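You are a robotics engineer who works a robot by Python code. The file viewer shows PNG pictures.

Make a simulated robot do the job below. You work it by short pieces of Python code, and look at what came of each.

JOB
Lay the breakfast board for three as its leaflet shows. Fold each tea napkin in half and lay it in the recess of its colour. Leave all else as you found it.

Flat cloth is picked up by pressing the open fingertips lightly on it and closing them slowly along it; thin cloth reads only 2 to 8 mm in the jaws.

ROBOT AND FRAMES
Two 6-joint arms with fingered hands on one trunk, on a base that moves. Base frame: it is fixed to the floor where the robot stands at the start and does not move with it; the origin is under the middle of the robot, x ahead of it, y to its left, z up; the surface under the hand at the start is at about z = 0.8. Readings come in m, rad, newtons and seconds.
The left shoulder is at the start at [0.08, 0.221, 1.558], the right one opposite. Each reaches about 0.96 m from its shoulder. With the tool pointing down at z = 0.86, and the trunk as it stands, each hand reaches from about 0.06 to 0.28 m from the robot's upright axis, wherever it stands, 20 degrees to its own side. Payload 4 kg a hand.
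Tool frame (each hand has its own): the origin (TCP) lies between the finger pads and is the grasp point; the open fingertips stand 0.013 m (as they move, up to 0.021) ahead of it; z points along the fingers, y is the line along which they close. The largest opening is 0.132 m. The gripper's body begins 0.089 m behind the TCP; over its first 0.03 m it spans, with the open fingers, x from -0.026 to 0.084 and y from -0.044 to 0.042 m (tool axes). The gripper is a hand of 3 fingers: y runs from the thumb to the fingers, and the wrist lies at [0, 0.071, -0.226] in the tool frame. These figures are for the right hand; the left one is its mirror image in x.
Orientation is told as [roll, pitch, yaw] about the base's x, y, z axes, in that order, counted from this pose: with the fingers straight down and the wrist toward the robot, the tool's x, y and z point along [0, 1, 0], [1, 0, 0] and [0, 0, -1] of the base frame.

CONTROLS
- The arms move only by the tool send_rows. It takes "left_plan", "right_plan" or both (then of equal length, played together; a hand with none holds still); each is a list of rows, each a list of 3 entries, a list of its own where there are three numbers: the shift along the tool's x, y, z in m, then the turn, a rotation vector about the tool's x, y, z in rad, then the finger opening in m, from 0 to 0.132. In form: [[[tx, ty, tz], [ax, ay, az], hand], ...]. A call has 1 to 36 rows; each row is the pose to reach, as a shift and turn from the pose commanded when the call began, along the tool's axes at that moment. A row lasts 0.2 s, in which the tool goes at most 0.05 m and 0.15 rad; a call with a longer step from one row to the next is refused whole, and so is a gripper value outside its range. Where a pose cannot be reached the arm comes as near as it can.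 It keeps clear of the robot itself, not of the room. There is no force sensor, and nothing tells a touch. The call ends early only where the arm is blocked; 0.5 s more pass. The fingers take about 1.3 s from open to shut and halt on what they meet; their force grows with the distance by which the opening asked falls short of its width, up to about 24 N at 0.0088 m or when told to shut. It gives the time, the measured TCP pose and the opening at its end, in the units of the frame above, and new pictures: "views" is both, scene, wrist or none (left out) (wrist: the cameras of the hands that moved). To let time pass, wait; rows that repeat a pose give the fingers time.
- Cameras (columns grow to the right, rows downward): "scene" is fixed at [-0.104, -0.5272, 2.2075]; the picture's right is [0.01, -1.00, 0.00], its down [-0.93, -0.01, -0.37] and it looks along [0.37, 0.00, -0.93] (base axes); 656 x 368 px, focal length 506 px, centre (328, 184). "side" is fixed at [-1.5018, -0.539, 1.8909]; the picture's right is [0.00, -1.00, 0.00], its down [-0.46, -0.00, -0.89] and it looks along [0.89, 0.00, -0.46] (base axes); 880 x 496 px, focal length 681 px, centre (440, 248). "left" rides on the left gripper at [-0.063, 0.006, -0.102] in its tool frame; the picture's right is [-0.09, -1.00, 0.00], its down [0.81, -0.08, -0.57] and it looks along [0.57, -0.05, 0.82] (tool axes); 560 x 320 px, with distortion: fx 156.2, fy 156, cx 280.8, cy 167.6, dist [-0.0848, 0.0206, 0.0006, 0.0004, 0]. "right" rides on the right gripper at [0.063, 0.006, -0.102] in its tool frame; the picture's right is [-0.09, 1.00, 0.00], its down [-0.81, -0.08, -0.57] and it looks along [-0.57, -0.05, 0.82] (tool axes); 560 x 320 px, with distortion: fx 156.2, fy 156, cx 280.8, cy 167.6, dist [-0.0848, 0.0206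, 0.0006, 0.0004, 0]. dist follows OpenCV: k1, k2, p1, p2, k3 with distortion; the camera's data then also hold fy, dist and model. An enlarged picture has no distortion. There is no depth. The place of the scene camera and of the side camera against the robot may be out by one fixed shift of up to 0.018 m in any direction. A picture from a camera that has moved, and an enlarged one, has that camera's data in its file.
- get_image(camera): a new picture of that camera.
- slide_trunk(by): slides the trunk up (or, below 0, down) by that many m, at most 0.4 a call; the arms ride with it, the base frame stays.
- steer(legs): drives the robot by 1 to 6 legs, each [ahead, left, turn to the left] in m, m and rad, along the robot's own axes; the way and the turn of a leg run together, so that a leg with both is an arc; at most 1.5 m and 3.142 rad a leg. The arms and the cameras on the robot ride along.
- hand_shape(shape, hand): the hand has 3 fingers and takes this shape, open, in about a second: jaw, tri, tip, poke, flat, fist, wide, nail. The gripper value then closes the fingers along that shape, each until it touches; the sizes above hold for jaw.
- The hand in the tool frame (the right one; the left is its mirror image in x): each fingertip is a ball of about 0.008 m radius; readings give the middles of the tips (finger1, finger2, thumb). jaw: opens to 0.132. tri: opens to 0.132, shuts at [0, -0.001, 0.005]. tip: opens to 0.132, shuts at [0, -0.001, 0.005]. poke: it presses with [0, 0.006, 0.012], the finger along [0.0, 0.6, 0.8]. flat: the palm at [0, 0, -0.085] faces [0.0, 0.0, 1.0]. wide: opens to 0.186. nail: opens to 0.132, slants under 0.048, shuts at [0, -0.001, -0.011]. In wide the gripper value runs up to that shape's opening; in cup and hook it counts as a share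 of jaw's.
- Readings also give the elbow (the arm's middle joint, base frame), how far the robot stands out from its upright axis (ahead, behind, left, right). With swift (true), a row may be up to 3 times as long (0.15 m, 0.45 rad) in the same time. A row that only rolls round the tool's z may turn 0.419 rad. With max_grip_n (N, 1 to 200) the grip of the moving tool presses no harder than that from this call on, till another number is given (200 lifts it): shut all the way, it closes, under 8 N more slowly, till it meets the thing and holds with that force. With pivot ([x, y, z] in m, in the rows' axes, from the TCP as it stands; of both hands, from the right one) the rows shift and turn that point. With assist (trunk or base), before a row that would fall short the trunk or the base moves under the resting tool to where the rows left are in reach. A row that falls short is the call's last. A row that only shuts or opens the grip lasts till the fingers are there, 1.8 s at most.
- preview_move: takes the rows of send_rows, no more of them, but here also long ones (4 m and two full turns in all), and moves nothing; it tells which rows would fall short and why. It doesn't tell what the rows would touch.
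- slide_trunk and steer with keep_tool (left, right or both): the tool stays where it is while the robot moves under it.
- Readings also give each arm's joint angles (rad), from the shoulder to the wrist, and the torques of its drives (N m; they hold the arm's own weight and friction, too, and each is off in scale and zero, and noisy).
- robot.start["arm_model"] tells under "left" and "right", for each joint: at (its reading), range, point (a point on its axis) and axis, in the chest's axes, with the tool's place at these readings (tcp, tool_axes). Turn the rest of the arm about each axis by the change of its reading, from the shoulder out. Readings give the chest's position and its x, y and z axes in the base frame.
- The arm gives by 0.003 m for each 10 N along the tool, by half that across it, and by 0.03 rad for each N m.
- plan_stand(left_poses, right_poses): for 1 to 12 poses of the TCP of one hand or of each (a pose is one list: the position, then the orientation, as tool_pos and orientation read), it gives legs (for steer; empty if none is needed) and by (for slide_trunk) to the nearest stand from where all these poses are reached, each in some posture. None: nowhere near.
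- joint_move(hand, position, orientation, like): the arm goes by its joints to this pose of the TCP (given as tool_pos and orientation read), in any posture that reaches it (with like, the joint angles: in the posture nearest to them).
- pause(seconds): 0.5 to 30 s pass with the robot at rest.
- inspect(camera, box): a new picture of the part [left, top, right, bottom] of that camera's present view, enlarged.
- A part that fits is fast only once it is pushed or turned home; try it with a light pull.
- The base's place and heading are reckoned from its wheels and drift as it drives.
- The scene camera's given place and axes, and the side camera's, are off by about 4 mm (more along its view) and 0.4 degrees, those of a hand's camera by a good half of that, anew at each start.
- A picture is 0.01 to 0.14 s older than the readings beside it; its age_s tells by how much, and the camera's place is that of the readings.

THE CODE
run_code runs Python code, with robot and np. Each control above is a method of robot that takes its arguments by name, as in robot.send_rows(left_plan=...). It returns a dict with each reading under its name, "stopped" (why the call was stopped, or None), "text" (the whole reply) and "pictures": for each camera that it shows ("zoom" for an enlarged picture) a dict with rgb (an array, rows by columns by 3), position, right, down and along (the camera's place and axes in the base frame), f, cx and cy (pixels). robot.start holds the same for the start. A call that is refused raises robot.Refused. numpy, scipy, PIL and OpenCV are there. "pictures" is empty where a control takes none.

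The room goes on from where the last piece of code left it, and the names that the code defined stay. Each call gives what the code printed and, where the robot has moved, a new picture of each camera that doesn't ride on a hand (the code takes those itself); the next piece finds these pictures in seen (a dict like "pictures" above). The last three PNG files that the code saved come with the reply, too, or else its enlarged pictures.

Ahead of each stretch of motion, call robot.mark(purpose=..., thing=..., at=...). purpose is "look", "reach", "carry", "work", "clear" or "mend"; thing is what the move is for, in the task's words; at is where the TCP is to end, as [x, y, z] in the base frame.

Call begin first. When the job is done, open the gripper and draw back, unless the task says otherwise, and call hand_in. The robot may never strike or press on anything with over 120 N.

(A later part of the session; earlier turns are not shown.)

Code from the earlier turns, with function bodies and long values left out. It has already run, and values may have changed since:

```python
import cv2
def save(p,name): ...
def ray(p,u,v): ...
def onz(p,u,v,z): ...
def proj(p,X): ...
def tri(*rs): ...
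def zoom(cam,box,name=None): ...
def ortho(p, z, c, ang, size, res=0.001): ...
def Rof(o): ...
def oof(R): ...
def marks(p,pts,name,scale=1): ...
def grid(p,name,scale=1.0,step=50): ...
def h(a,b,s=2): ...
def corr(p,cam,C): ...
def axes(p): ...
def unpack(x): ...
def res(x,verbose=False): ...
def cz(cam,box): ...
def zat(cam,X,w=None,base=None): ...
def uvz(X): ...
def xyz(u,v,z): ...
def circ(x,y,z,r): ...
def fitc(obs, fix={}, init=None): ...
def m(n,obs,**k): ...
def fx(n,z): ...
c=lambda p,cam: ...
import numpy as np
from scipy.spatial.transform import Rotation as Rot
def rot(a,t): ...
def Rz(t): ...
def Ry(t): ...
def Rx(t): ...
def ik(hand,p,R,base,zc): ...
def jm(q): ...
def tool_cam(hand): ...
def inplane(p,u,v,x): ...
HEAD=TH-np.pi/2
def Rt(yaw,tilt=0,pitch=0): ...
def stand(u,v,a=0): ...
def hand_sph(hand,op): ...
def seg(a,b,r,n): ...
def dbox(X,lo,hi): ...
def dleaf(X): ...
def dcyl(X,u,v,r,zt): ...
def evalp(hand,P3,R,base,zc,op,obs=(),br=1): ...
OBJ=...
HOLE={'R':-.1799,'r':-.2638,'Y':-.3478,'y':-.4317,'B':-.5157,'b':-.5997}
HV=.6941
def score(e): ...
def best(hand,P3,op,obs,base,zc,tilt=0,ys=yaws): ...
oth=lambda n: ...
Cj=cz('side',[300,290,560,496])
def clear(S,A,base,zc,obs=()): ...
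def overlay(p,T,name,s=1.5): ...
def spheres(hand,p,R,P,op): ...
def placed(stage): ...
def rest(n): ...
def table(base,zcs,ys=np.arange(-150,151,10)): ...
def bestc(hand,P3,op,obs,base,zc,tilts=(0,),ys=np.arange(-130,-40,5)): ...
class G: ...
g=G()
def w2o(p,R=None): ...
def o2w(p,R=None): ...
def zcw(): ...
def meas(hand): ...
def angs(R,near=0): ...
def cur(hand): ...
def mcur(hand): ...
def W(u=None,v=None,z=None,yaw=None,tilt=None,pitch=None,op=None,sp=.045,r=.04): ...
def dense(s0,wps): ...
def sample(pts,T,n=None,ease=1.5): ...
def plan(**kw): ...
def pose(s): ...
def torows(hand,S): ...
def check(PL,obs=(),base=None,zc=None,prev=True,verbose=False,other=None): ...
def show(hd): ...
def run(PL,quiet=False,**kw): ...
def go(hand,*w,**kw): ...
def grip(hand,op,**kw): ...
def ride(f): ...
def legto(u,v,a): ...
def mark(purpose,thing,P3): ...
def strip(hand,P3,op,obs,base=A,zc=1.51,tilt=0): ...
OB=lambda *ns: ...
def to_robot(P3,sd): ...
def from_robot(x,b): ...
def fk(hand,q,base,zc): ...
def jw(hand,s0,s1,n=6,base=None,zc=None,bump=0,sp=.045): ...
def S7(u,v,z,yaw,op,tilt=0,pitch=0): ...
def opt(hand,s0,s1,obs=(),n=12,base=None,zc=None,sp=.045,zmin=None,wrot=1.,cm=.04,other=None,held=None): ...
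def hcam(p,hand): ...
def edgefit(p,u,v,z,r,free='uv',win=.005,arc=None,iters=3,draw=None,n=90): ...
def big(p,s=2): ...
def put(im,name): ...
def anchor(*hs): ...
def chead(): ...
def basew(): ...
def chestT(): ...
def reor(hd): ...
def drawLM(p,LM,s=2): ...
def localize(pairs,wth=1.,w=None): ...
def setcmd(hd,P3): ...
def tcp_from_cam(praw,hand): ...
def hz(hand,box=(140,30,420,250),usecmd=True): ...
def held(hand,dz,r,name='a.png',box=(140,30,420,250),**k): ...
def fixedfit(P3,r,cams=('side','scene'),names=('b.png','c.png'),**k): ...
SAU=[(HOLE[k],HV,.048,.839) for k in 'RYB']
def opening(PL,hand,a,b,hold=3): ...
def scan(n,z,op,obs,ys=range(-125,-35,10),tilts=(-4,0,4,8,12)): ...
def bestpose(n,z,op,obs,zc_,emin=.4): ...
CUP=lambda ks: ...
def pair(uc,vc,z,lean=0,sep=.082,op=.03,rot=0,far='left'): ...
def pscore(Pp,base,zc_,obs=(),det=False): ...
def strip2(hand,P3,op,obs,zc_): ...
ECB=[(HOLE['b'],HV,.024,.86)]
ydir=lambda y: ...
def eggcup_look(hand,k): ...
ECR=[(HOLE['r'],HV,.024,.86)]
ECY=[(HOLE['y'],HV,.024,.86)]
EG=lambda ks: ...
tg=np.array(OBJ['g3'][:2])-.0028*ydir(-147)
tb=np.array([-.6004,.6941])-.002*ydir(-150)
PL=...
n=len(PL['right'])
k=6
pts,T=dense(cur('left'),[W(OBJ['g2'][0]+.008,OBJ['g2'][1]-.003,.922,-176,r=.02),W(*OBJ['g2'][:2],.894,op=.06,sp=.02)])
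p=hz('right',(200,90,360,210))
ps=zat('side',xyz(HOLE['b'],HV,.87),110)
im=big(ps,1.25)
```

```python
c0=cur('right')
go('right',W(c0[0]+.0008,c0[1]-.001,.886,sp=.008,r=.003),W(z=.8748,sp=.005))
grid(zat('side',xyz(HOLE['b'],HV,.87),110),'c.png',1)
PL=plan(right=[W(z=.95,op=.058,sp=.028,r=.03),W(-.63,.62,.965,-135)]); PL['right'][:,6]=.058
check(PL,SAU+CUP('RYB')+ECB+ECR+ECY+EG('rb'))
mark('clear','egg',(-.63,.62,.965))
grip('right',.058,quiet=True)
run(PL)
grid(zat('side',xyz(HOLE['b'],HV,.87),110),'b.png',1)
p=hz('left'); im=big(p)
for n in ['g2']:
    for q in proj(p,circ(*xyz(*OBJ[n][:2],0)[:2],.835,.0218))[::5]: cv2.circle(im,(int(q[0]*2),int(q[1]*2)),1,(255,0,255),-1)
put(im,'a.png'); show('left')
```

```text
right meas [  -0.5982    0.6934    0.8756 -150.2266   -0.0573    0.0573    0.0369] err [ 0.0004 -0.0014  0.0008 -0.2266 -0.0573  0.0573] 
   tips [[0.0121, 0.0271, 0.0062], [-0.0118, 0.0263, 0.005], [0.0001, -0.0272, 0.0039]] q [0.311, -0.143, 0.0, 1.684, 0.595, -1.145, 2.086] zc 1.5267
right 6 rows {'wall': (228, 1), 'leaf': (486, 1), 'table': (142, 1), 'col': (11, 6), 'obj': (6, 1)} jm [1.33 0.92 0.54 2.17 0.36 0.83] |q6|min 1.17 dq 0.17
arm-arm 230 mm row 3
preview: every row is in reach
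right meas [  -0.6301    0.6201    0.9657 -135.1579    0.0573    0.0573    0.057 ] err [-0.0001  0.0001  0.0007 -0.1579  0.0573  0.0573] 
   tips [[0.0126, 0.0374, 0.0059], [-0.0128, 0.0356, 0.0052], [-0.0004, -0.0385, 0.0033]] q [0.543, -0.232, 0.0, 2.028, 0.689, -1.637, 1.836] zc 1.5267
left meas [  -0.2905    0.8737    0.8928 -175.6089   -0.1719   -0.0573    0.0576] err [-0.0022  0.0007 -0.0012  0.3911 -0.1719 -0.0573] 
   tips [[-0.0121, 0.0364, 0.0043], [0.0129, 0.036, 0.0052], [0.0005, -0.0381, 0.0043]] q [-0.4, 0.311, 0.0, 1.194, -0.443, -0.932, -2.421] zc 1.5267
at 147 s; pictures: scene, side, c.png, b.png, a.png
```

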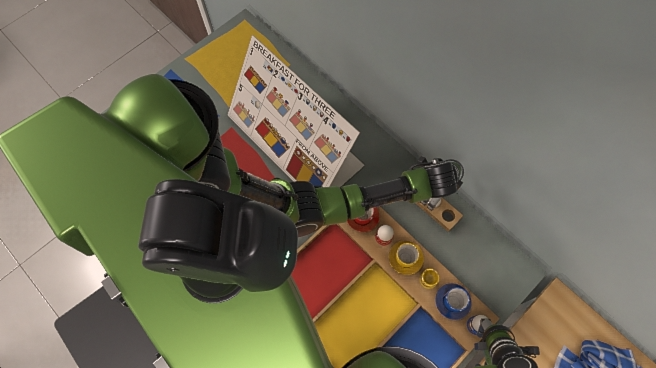

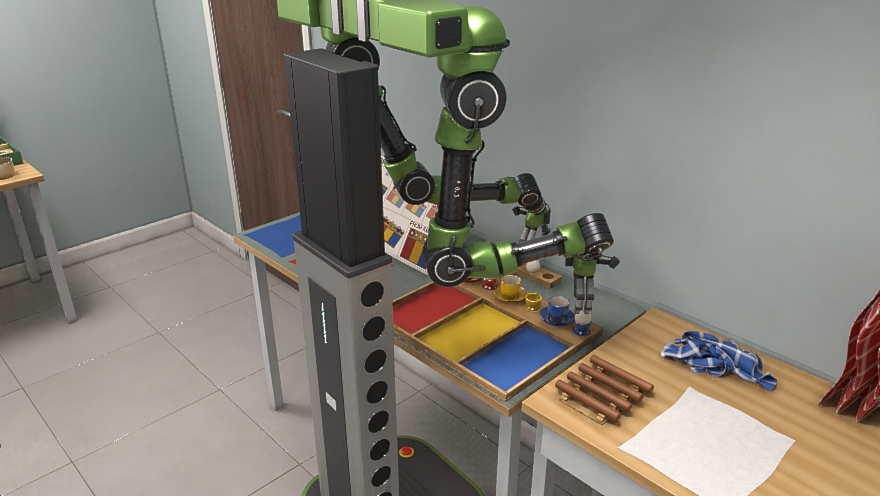

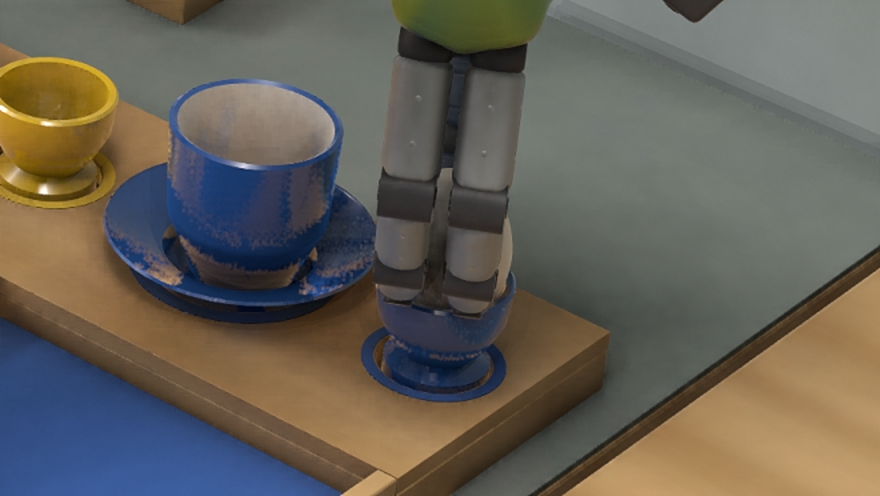

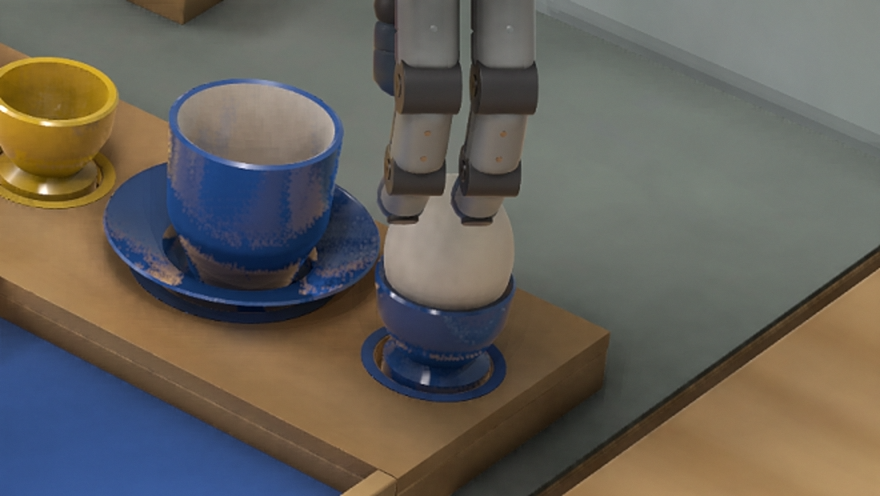

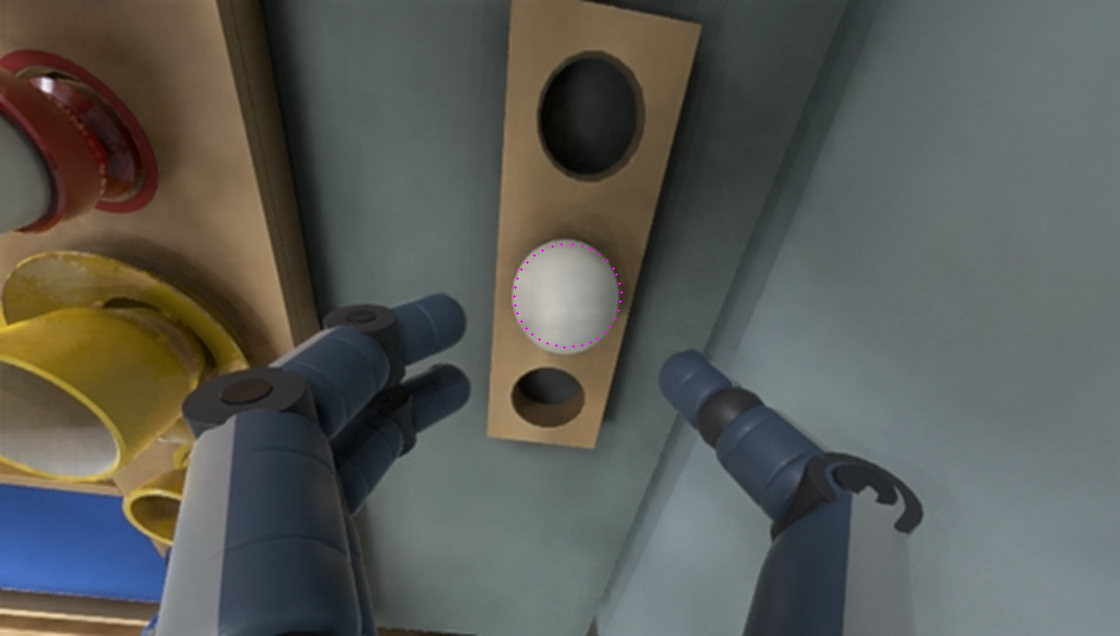

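```python
c0=cur('left'); setcmd('left',c0[:3]+[-.0015,.0003,-.0005])
go('left',W(OBJ['g2'][0],.875,.840,op=.059,sp=.018))
grip('left',.025,max_grip_n=5)
assert .031<g.st['left_opening']<.045
ty=np.array([-.4314,.6937])-.0017*ydir(-180)
PL=plan(left=[W(z=.905,sp=.014,r=.025),W(-.40,.78,.93,-180,sp=.04,r=.04),W(ty[0]+.001,ty[1]+.01,.922,-180,sp=.03,r=.02),W(*ty,.897,sp=.015)])
check(PL,SAU+CUP('RYB')+ECB+ECR+ECY+EG('rb'))
```

```text
left meas [  -0.2879    0.8748    0.8405 -175.6089   -0.1719   -0.0573    0.0581] err [ 0.0004 -0.0002  0.0005  0.3911 -0.1719 -0.0573] 
   tips [[-0.0121, 0.0364, 0.0043], [0.0119, 0.0367, 0.0051], [0.0005, -0.0381, 0.0043]] q [-0.396, 0.36, 0.0, 0.958, -0.515, -0.766, -2.311] zc 1.5267
left meas [  -0.2879    0.8752    0.8404 -175.6085   -0.1719    0.0573    0.0382] err [ 0.0004  0.0002  0.0004  0.3915 -0.1719  0.0573] 
   tips [[-0.0116, 0.0267, 0.0051], [0.0123, 0.0271, 0.0053], [0.0001, -0.0267, 0.0035]] q [-0.396, 0.36, 0.0, 0.958, -0.517, -0.766, -2.311] zc 1.5267
left 14 rows {'wall': (55, 1), 'leaf': (161, 1), 'table': (129, 1), 'col': (47, 14), 'obj': (21, 14)} jm [1.   1.32 0.96 2.26 0.79 0.56] |q6|min 0.78 dq 0.08
arm-arm 104 mm row 14
preview: every row is in reach
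at 150 s; pictures: scene, side
```

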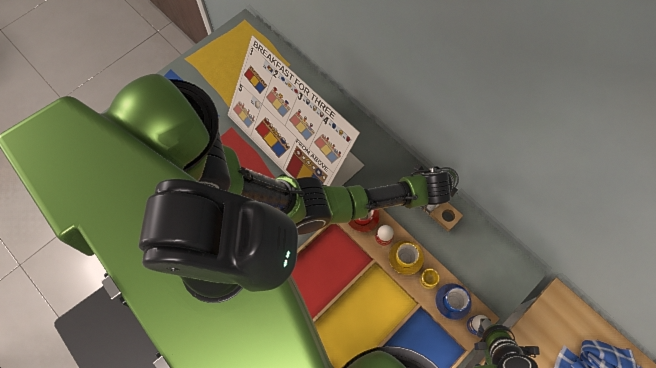

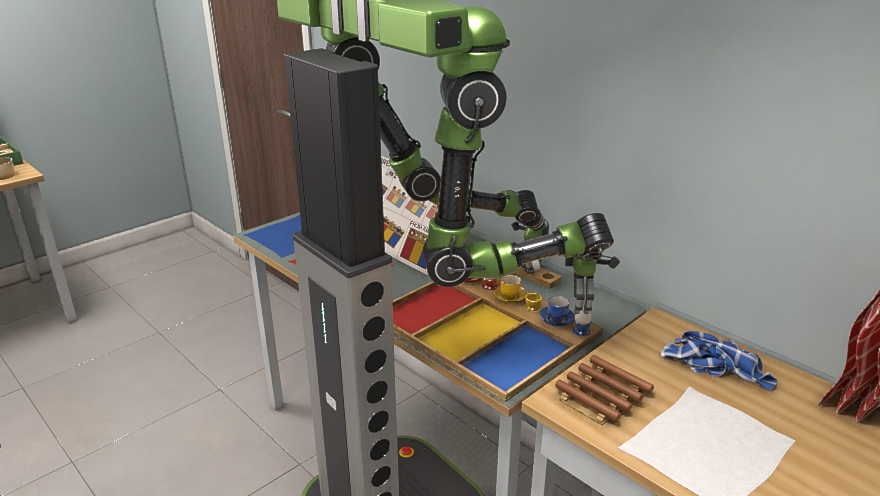

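```python
mark('carry','egg',(HOLE['y'],HV,.875))
run(PL)
p=hz('left',(200,90,360,210)); im=big(p,1.6); print(edgefit(p,-.4315,.6937,.8595,.0234,draw=im,win=.002)); put(im,'a.png')
ps=zat('side',xyz(HOLE['y'],HV,.87),110); im=big(ps,1.25)
for z in (.892,.87): q=proj(ps,xyz(-.4315,.6937,z))*1.25; print(q); cv2.drawMarker(im,(int(q[0]),int(q[1])),(0,255,0),cv2.MARKER_CROSS,9,1)
put(im,'b.png')
```

```text
left meas [  -0.4295    0.6948    0.8973 -179.9632    0.        0.2292    0.037 ] err [ 0.0019 -0.0006  0.0003  0.0368  0.      0.2292] 
   tips [[-0.0116, 0.0267, 0.0051], [0.0123, 0.0271, 0.0053], [0.0001, -0.0267, 0.0035]] q [-0.873, 0.169, 0.0, 1.393, -0.607, -1.185, -2.059] zc 1.5265
(array([-0.4332,  0.6922,  0.8595,  0.0234]), 0.97, 0.41)
[563.364  246.0266]
[558.3066 312.2952]
at 153 s; pictures: scene, side, a.png, b.png
```

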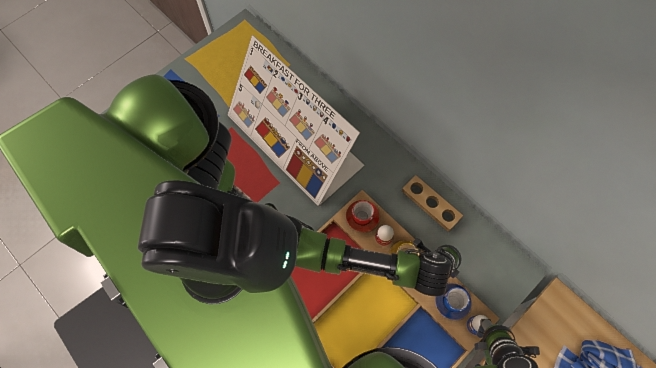

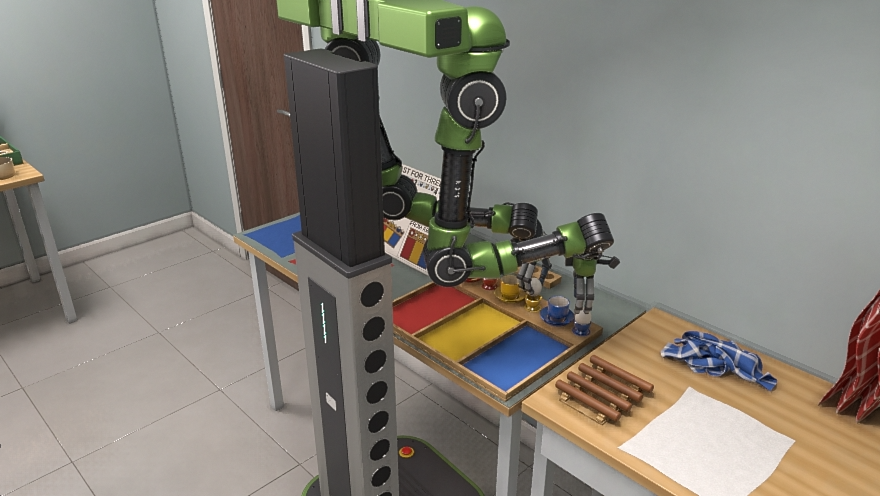

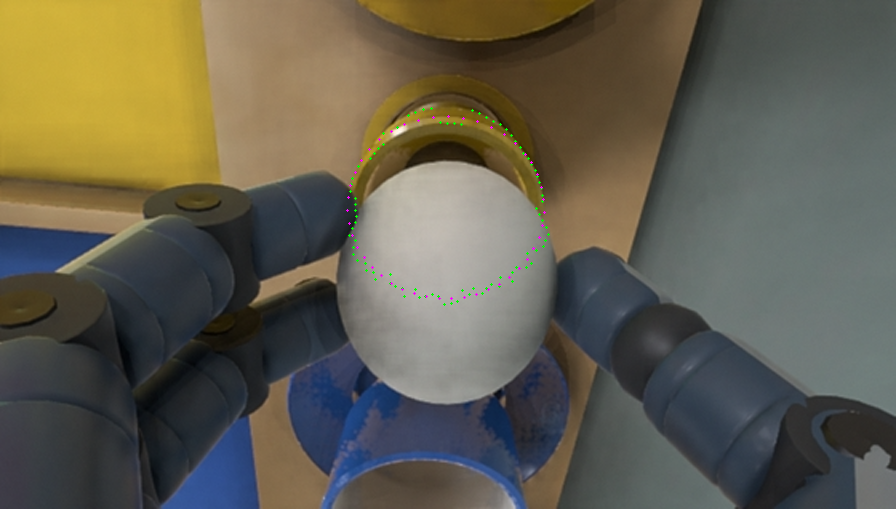

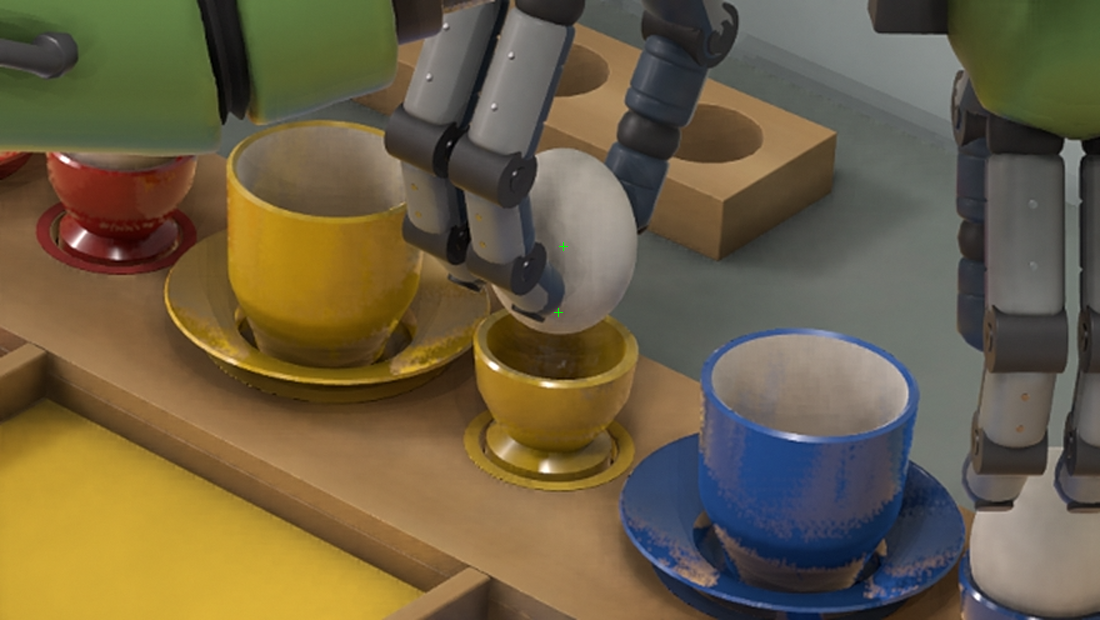

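```python
c0=cur('left')
go('left',W(c0[0]-.0006,c0[1]-.0002,.8745,sp=.006))
grid(zat('side',xyz(HOLE['y'],HV,.87),110),'c.png',1)
print('neighbour corner',uvz(onz(Cj,*h(993,405,1.5),.82)))
pr_=hz('right',(0,0,560,320)); pl_=hz('left',(0,0,560,320))
def floorgrid(p):
    im=big(p,2)
    for u in np.arange(-1.2,.81,.2):
        for v in np.arange(-.4,.41,.2):
            X=xyz(u,v,0)
            if (X-p['position'])@p['along']>.05:
                q=proj(p,X)*2
                if 0<q[0]<1120 and 0<q[1]<636: cv2.circle(im,(int(q[0]),int(q[1])),2,(255,0,0),-1); cv2.putText(im,'%.1f,%.1f'%(u,v),(int(q[0]),int(q[1])),0,.35,(0,0,255),1)
    return im
put(floorgrid(pr_),'a.png');put(floorgrid(pl_),'b.png')
```

```text
left meas [  -0.4313    0.6953    0.8749 -179.9627   -0.1146    0.2292    0.037 ] err [ 0.0007  0.0001  0.0004  0.0373 -0.1146  0.2292] 
   tips [[-0.0116, 0.0267, 0.0051], [0.0123, 0.0271, 0.0053], [0.0001, -0.0267, 0.0035]] q [-0.873, 0.183, 0.0, 1.312, -0.627, -1.129, -2.016] zc 1.5266
neighbour corner [-0.6712  0.3554  0.82  ]
at 155 s; pictures: scene, side, c.png, a.png, b.png
```

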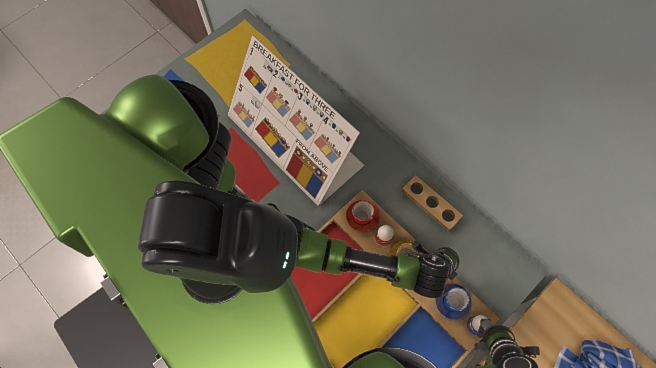

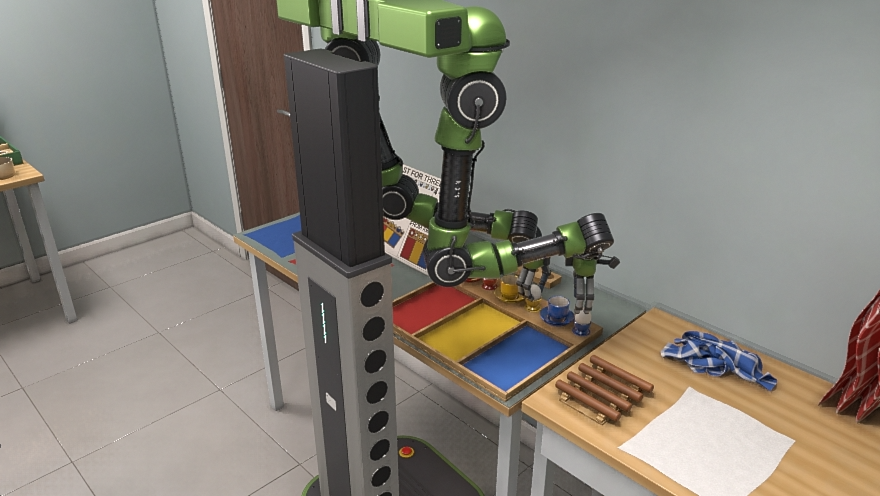

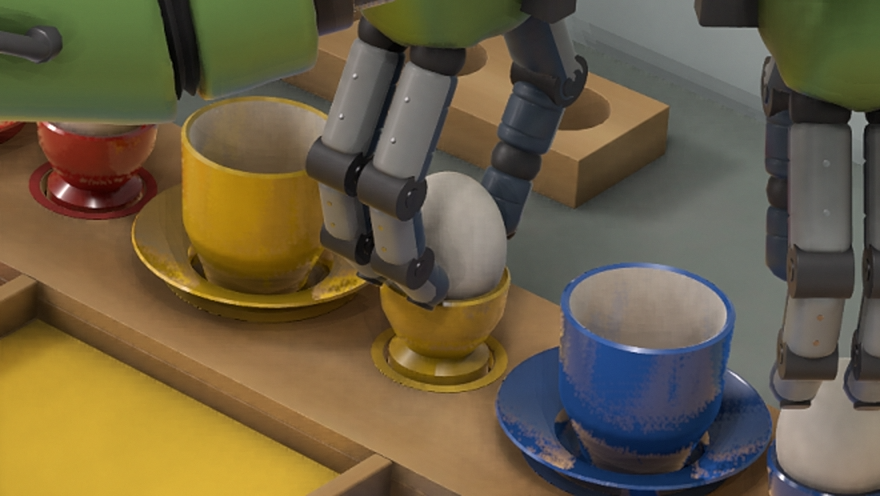

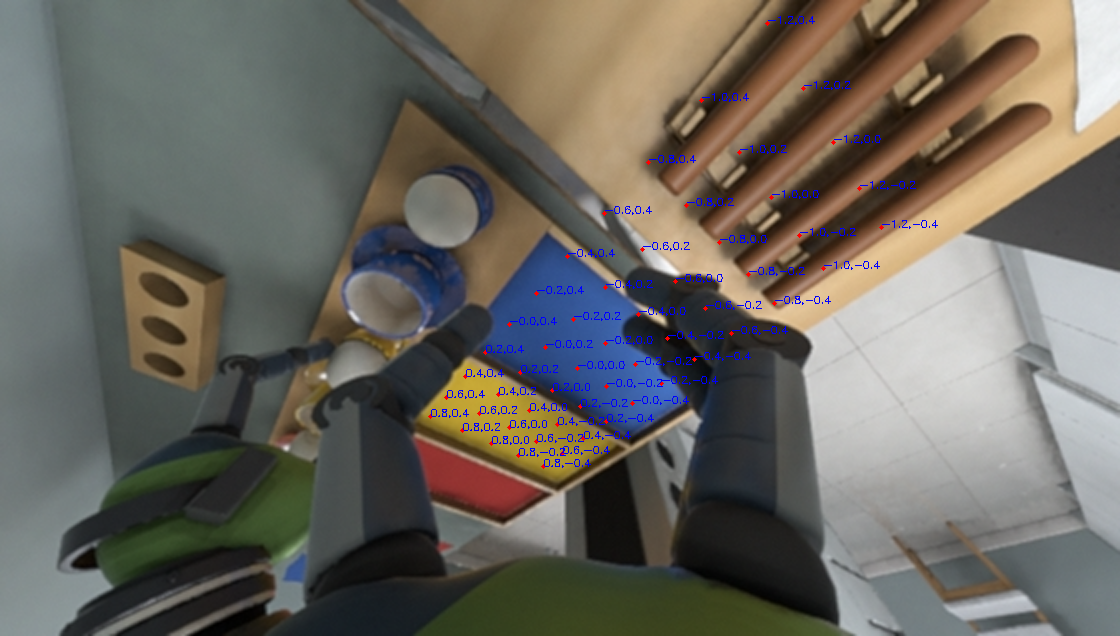

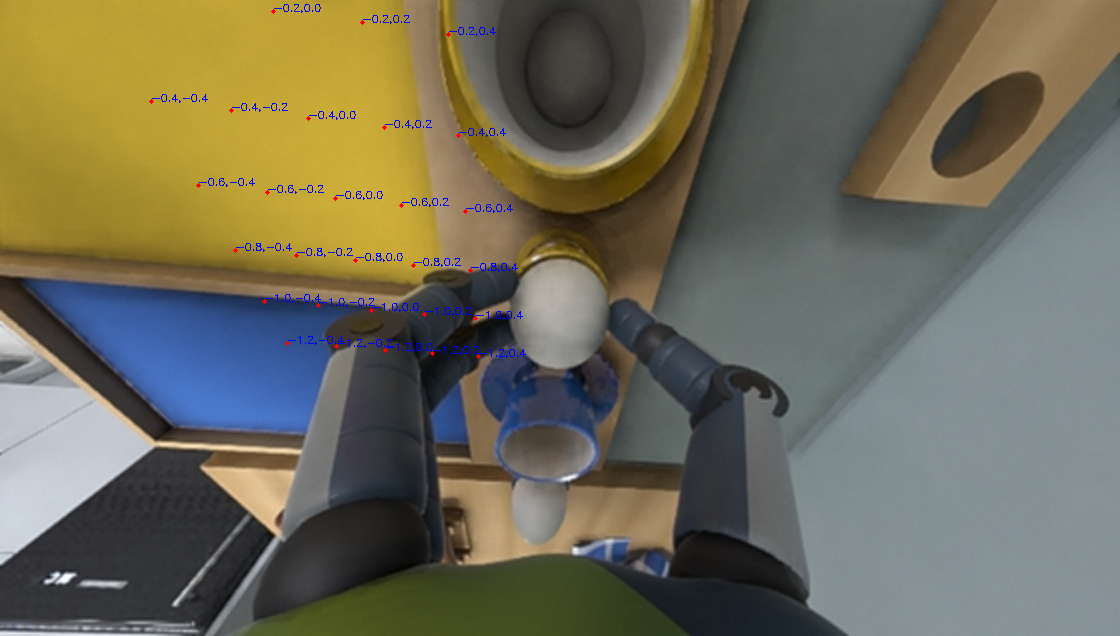

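```python
BOARD=SAU+CUP('RYB')+ECB+ECR+ECY+EG('ryb')
SB=(.38,.04,0)   # stand for the blue napkin
bw=basew(); a_now=np.degrees(bw[2]-HEAD)
Pp=pair(.4995,.489,.985,op=.05); RD={}
for hd,s in Pp.items():
    RD[hd]=S7(*from_robot(to_robot(s[:3],SB),bw),s[3]+a_now,.05); print(hd,RD[hd])
s0=cur('left'); s0[2]=.965; s0[6]=.058; s0[:2]+=[.01,.005]; s0[3]=-172
wl=opt('left',s0,RD['left'],BOARD,n=16,zmin=.965)
pl=dense(cur('left'),[W(z=.935,op=.058,sp=.03,r=.02)]+[W(*s0,r=.2)]+wl); SL=sample(*pl); n=len(SL); print(n)
print(SL.round(3))
```

```text
left [-0.2077  0.811   0.985  85.1076  0.      0.      0.05  ]
right [ -0.1937   0.6476   0.985  -94.8924   0.       0.       0.05  ]
38
[[  -0.432    0.695    0.884 -180.       0.       0.       0.03 ]
 [  -0.432    0.695    0.912 -180.       0.       0.       0.045]
 [  -0.428    0.697    0.946 -176.895    0.       0.       0.058]
 [  -0.421    0.702    0.963 -169.071    0.291   -1.073    0.058]
 [  -0.416    0.707    0.965 -161.471    0.881   -3.246    0.058]
 [  -0.411    0.712    0.965 -153.913    1.49    -5.563    0.057]
 [  -0.407    0.717    0.965 -146.347    2.068   -7.862    0.057]
 [  -0.402    0.722    0.965 -138.771    2.602  -10.136    0.057]
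 [  -0.398    0.727    0.966 -131.179    3.076  -12.372    0.057]
 [  -0.393    0.732    0.966 -123.571    3.483  -14.566    0.057]
 [  -0.388    0.736    0.966 -115.942    3.808  -16.698    0.056]
 [  -0.383    0.741    0.966 -108.291    4.045  -18.764    0.056]
 [  -0.378    0.746    0.966 -100.614    4.186  -20.74     0.056]
 [  -0.373    0.751    0.966  -92.911    4.225  -22.617    0.056]
 [  -0.368    0.756    0.966  -85.179    4.162  -24.368    0.055]
 [  -0.362    0.76     0.966  -77.418    3.995  -25.981    0.055]
 [  -0.357    0.765    0.965  -69.627    3.731  -27.427    0.055]
 [  -0.351    0.769    0.965  -61.807    3.376  -28.685    0.055]
 [  -0.345    0.773    0.965  -53.96     2.943  -29.731    0.055]
 [  -0.339    0.777    0.965  -46.089    2.446  -30.538    0.054]
 [  -0.332    0.781    0.965  -38.198    1.903  -31.084    0.054]
 [  -0.326    0.785    0.965  -30.295    1.336  -31.346    0.054]
 [  -0.319    0.788    0.965  -22.388    0.765  -31.304    0.054]
 [  -0.312    0.791    0.965  -14.487    0.215  -30.942    0.053]
 [  -0.305    0.794    0.965   -6.606   -0.296  -30.25     0.053]
 [  -0.297    0.796    0.966    1.242   -0.745  -29.223    0.053]
 [  -0.29     0.799    0.967    9.044   -1.119  -27.866    0.053]
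 [  -0.282    0.801    0.968   16.787   -1.402  -26.186    0.052]
 [  -0.274    0.802    0.969   24.46    -1.589  -24.203    0.052]
 [  -0.266    0.804    0.97    32.057   -1.675  -21.936    0.052]
 [  -0.258    0.805    0.972   39.574   -1.665  -19.416    0.052]
 [  -0.25     0.806    0.973   47.011   -1.562  -16.673    0.051]
 [  -0.242    0.807    0.975   54.375   -1.377  -13.74     0.051]
 [  -0.234    0.808    0.977   61.674   -1.123  -10.655    0.051]
 [  -0.226    0.809    0.98    68.919   -0.813   -7.449    0.051]
 [  -0.218    0.81     0.982   76.128   -0.466   -4.167    0.05 ]
 [  -0.21     0.811    0.984   82.713   -0.124   -1.112    0.05 ]
 [  -0.208    0.811    0.985   85.108    0.       0.       0.05 ]]
at 155 s; pictures: none, as the robot has not moved
```

```python
SL=sample(*pl,n=36,ease=1.2); SL[:,6]=np.r_[[.058]*4,np.linspace(.058,.05,32)]
wr=opt('right',cur('right'),RD['right'],BOARD,n=10,zmin=.965)
for k in [18,22,24]:
    PL={'left':SL,'right':np.vstack([[cur('right')]*k,sample(*dense(cur('right'),wr),n=36-k)])}
    print(k, 'max step',[max(np.linalg.norm(Rot.from_matrix(pose(a)[1].T@pose(b)[1]).as_rotvec()) for a,b in zip(S[:-1],S[1:])).round(3) for S in PL.values()],np.linalg.norm(np.diff(PL['right'][:,:3],axis=0),axis=1).max().round(3))
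    check(PL,BOARD)
```

```text
18 max step [np.float64(0.145), np.float64(0.087)] 0.028
left 36 rows {'wall': (73, 36), 'leaf': (97, 36), 'table': (170, 1), 'col': (47, 2), 'obj': (7, 1)} jm [1.   1.29 0.92 2.16 0.07 0.89] |q6|min 1.17 dq 0.15
right 36 rows {'wall': (226, 27), 'leaf': (111, 36), 'table': (189, 23), 'col': (13, 1), 'obj': (51, 1)} jm [1.12 0.92 0.54 2.17 0.22 0.67] |q6|min 1.37 dq 0.09
arm-arm 16 mm row 35
preview: left hand would fall short: row 25, 26, 27, 28, 29, 30, 31, 32, 33, 34, 35, 36 (row 25: joint 6 at its end (1 is at the shoulder); short by 0.005 m and 2.653 rad; another posture of the arm reaches the last pose; with assist the robot looks for a place from which the rows are in reach) | right hand would fall short: row 31, 32 (row 31: the arm would meet the other arm; short by 0.028 m and 0.035 rad; the last pose is in reach with the trunk moved by -0.05 m; with assist the robot looks for a place from which the rows are in reach)
22 max step [np.float64(0.145), np.float64(0.114)] 0.037
left 36 rows {'wall': (73, 36), 'leaf': (97, 36), 'table': (170, 1), 'col': (47, 2), 'obj': (7, 1)} jm [1.   1.29 0.92 2.16 0.07 0.89] |q6|min 1.17 dq 0.15
right 36 rows {'wall': (226, 29), 'leaf': (111, 36), 'table': (189, 26), 'col': (13, 1), 'obj': (51, 1)} jm [1.12 0.92 0.54 2.17 0.23 0.67] |q6|min 1.37 dq 0.12
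arm-arm 16 mm row 35
preview: left hand would fall short: row 25, 26, 27, 28, 29, 30, 31, 32, 33, 34, 35, 36 (row 25: joint 6 at its end (1 is at the shoulder); short by 0.005 m and 2.653 rad; another posture of the arm reaches the last pose; with assist the robot looks for a place from which the rows are in reach) | right hand would fall short: row 32, 33 (row 32: the arm would meet the other arm; short by 0.027 m and 0.035 rad; the last pose is in reach with the trunk moved by -0.05 m; with assist the robot looks for a place from which the rows are in reach)
24 max step [np.float64(0.145), np.float64(0.136)] 0.043
left 36 rows {'wall': (73, 36), 'leaf': (97, 36), 'table': (170, 1), 'col': (47, 2), 'obj': (7, 1)} jm [1.   1.29 0.92 2.16 0.07 0.89] |q6|min 1.17 dq 0.15
right 36 rows {'wall': (226, 30), 'leaf': (111, 36), 'table': (189, 27), 'col': (13, 1), 'obj': (51, 1)} jm [1.12 0.92 0.54 2.17 0.22 0.67] |q6|min 1.37 dq 0.14
arm-arm 17 mm row 35
preview: left hand would fall short: row 25, 26, 27, 28, 29, 30, 31, 32, 33, 34, 35, 36 (row 25: joint 6 at its end (1 is at the shoulder); short by 0.005 m and 2.653 rad; another posture of the arm reaches the last pose; with assist the robot looks for a place from which the rows are in reach) | right hand would fall short: row 32, 33 (row 32: the arm would meet the other arm; short by 0.005 m and 0.0 rad; the last pose is in reach with the trunk moved by -0.05 m; with assist the robot looks for a place from which the rows are in reach)
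at 155 s; pictures: scene, side
```

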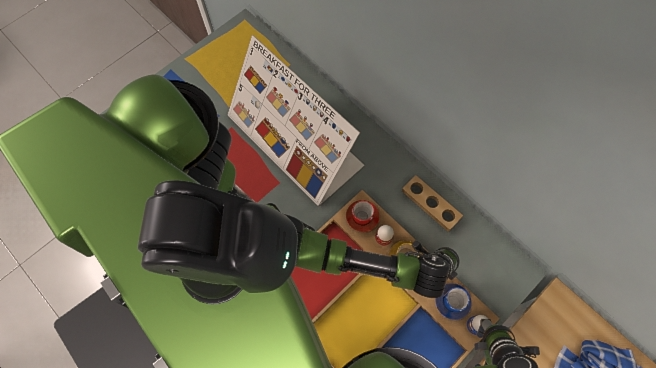

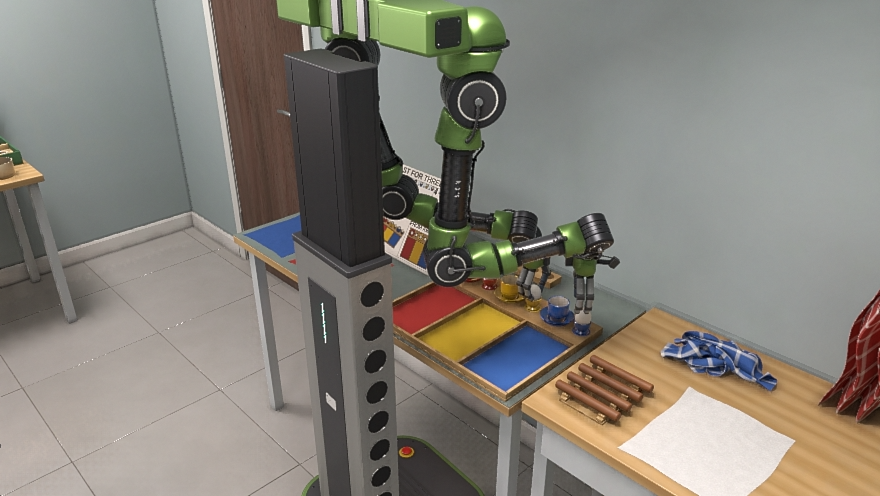

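```python
def torows(hand,S):
    p0,Rc=g.cmd[hand];rows=[];last=np.zeros(3)
    for s in S:
        p,R=w2o(*pose(s)); r=Rot.from_matrix(Rc.T@R).as_rotvec(); a=np.linalg.norm(r)
        if a>1e-6:
            r2=r*(1-2*np.pi/a)
            if np.linalg.norm(r2-last)<np.linalg.norm(r-last): r=r2
        last=r
        rows.append([[float(a) for a in Rc.T@(p-p0)],[float(a) for a in r],float(np.clip(s[6],0,.132))])
    return rows
k=22; PL={'left':SL,'right':np.vstack([[cur('right')]*k,sample(*dense(cur('right'),wr),n=36-k)])}
check(PL,BOARD)
```

```text
left 36 rows {'wall': (73, 36), 'leaf': (97, 36), 'table': (170, 1), 'col': (47, 2), 'obj': (7, 1)} jm [1.   1.29 0.92 2.16 0.07 0.89] |q6|min 1.17 dq 0.15
right 36 rows {'wall': (226, 29), 'leaf': (111, 36), 'table': (189, 26), 'col': (13, 1), 'obj': (51, 1)} jm [1.12 0.92 0.54 2.17 0.23 0.67] |q6|min 1.37 dq 0.12
arm-arm 16 mm row 35
preview: every row is in reach
at 155 s; pictures: scene, side
```

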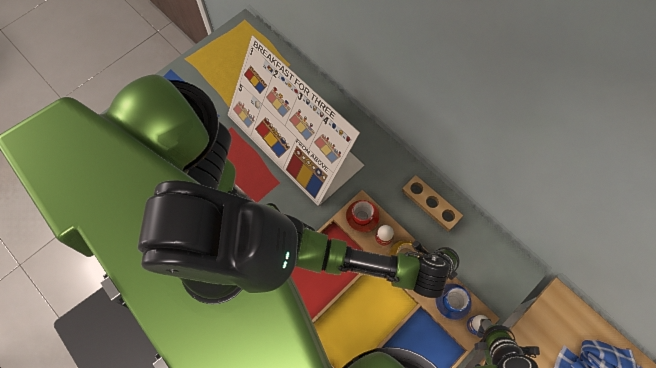

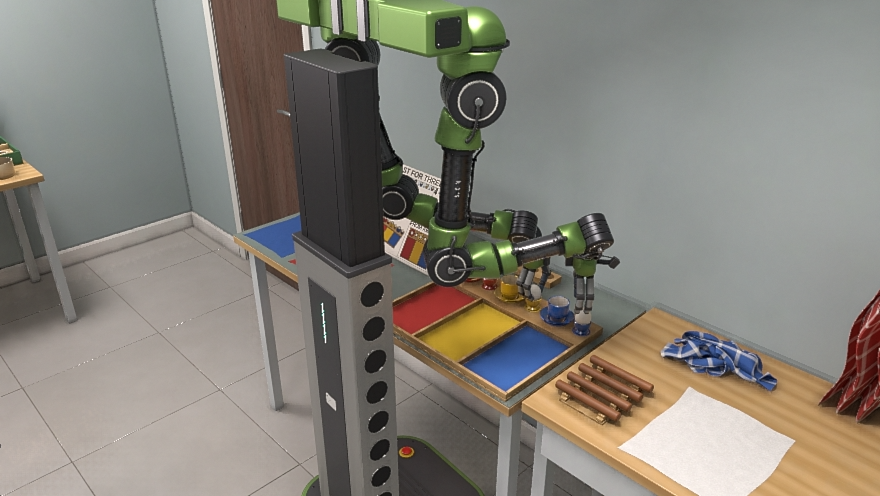

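```python
mark('clear','egg',(HOLE['y'],HV,.95))
grip('left',.058,quiet=True)
mark('reach','blue tea napkin',(.4995,.577,.813))
run(PL)
grid(zat('side',xyz(-.39,HV,.86),200),'a.png',1.5)
```

```text
left meas [-0.2072  0.8119  0.9854 84.9831  0.     -0.1719  0.0494] err [ 0.0005  0.0009  0.0004 -0.1245  0.     -0.1719] 
   tips [[-0.0131, 0.0346, 0.006], [0.0122, 0.0333, 0.0054], [-0.0004, -0.0341, 0.0049]] q [-0.07, 0.199, 0.0, 1.614, 0.702, -1.712, 1.777] zc 1.5271
right meas [ -0.1936   0.648    0.9847 -94.9829   0.      -0.1719   0.0499] err [ 0.0002  0.0004 -0.0003 -0.0905  0.     -0.1719] 
   tips [[0.0121, 0.0345, 0.0061], [-0.0118, 0.033, 0.004], [-0.0001, -0.0342, 0.0036]] q [-0.754, 0.044, 0.0, 1.806, 0.496, -1.358, 2.344] zc 1.5271
at 165 s; pictures: scene, side, a.png
```

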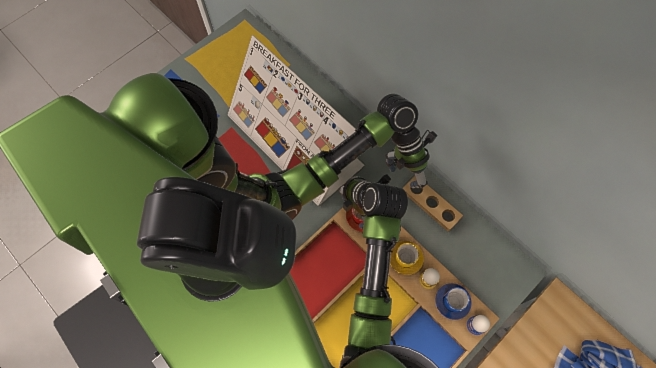

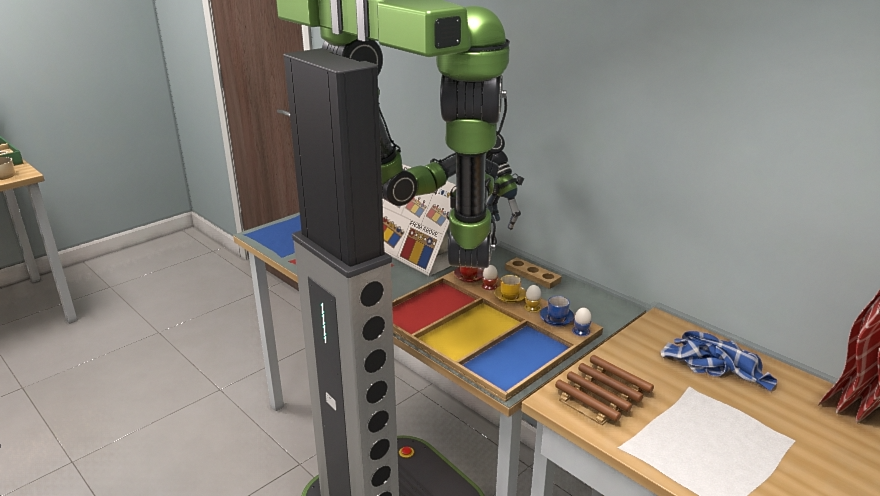

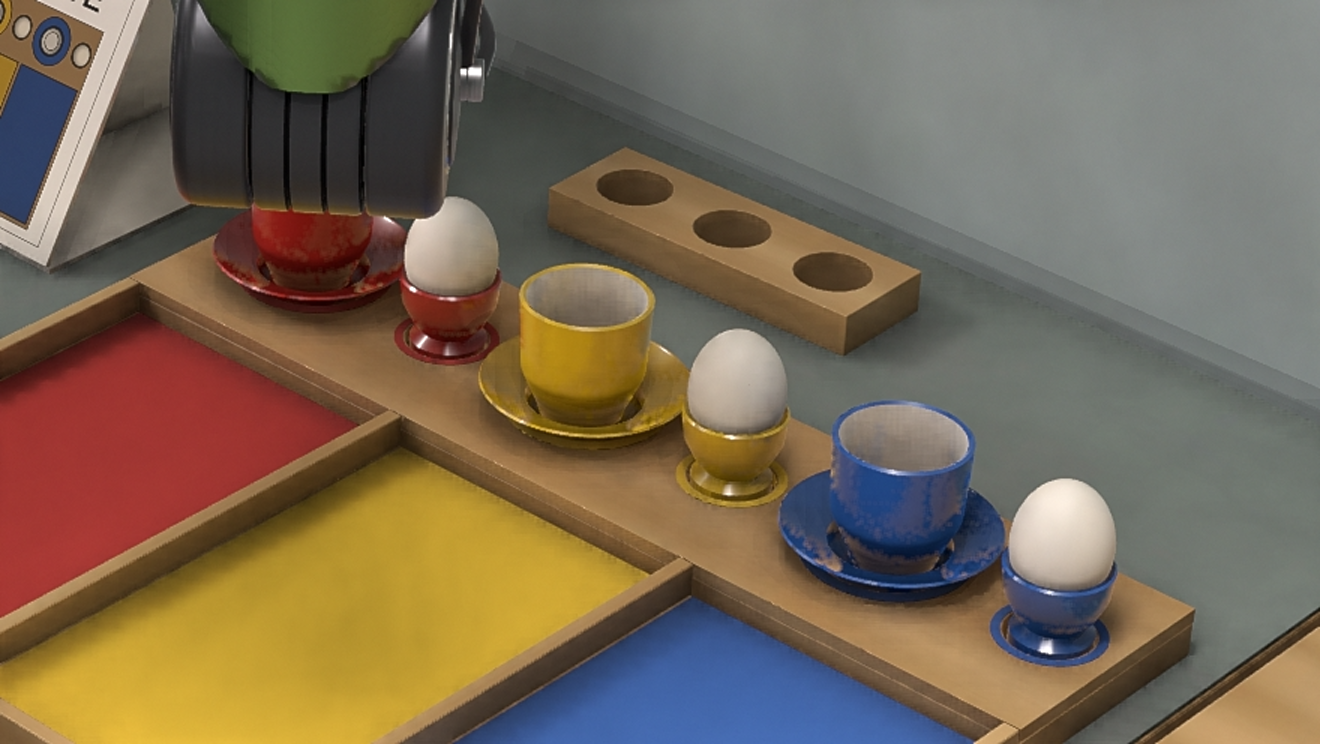

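```python
l1=legto(-.275,.04,0); l2=[0,.655,0]; print(l1)
r=ride(lambda: robot.steer(legs=[l1,l2]))
r=ride(lambda: robot.slide_trunk(by=-0.113))
show('left');show('right')
pl_=hz('left',(0,0,560,320)); pr_=hz('right',(0,0,560,320))
NAP={'b':[(.6223,.3609),(.3749,.3649),(.376,.6169),(.6249,.613)],'r':[(.339,.3666),(.0913,.3493),(.0721,.600),(.3187,.6178)],'y':[(.6258,.6689),(.3801,.6566),(.3614,.9073),(.61,.9207)]}
def drawN(p,s=2):
    im=big(p,s)
    for k,c in NAP.items():
        for q in c:
            X=xyz(*q,.801)
            if (X-p['position'])@p['along']>.02:
                w=proj(p,X)*s
                if abs(w).max()<3000: cv2.drawMarker(im,(int(w[0]),int(w[1])),(0,255,255),cv2.MARKER_CROSS,9,1)
    return im
put(drawN(pl_),'a.png');put(drawN(pr_),'b.png')
```

```text
[-0.23367226925847553, -0.005114607111292571, 0.0853247357864444]
stopped None base uv [0.3693 0.0325] a 0.37 zc 1.5265
stopped None base uv [0.371  0.0333] a 0.37 zc 1.4137
left meas [ 0.4935  0.562   0.8722 90.2542 -0.0573 -0.1719  0.0494] err [ 0.0014  0.0003  0.0006 -0.1137 -0.0573 -0.1719] 
   tips [[-0.0131, 0.0346, 0.006], [0.0122, 0.0333, 0.0054], [-0.0004, -0.0341, 0.0049]] q [-0.07, 0.199, 0.0, 1.616, 0.702, -1.712, 1.777] zc 1.4137
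right meas [  0.4916   0.398    0.8728 -89.7117  -0.2292  -0.       0.0499] err [ 0.0005  0.0002  0.0012 -0.0795 -0.2292 -0.    ] 
   tips [[0.0121, 0.0345, 0.0061], [-0.0118, 0.033, 0.004], [-0.0001, -0.0342, 0.0036]] q [-0.75, 0.044, 0.0, 1.806, 0.501, -1.36, 2.34] zc 1.4137
at 172 s; pictures: scene, side, a.png, b.png
```

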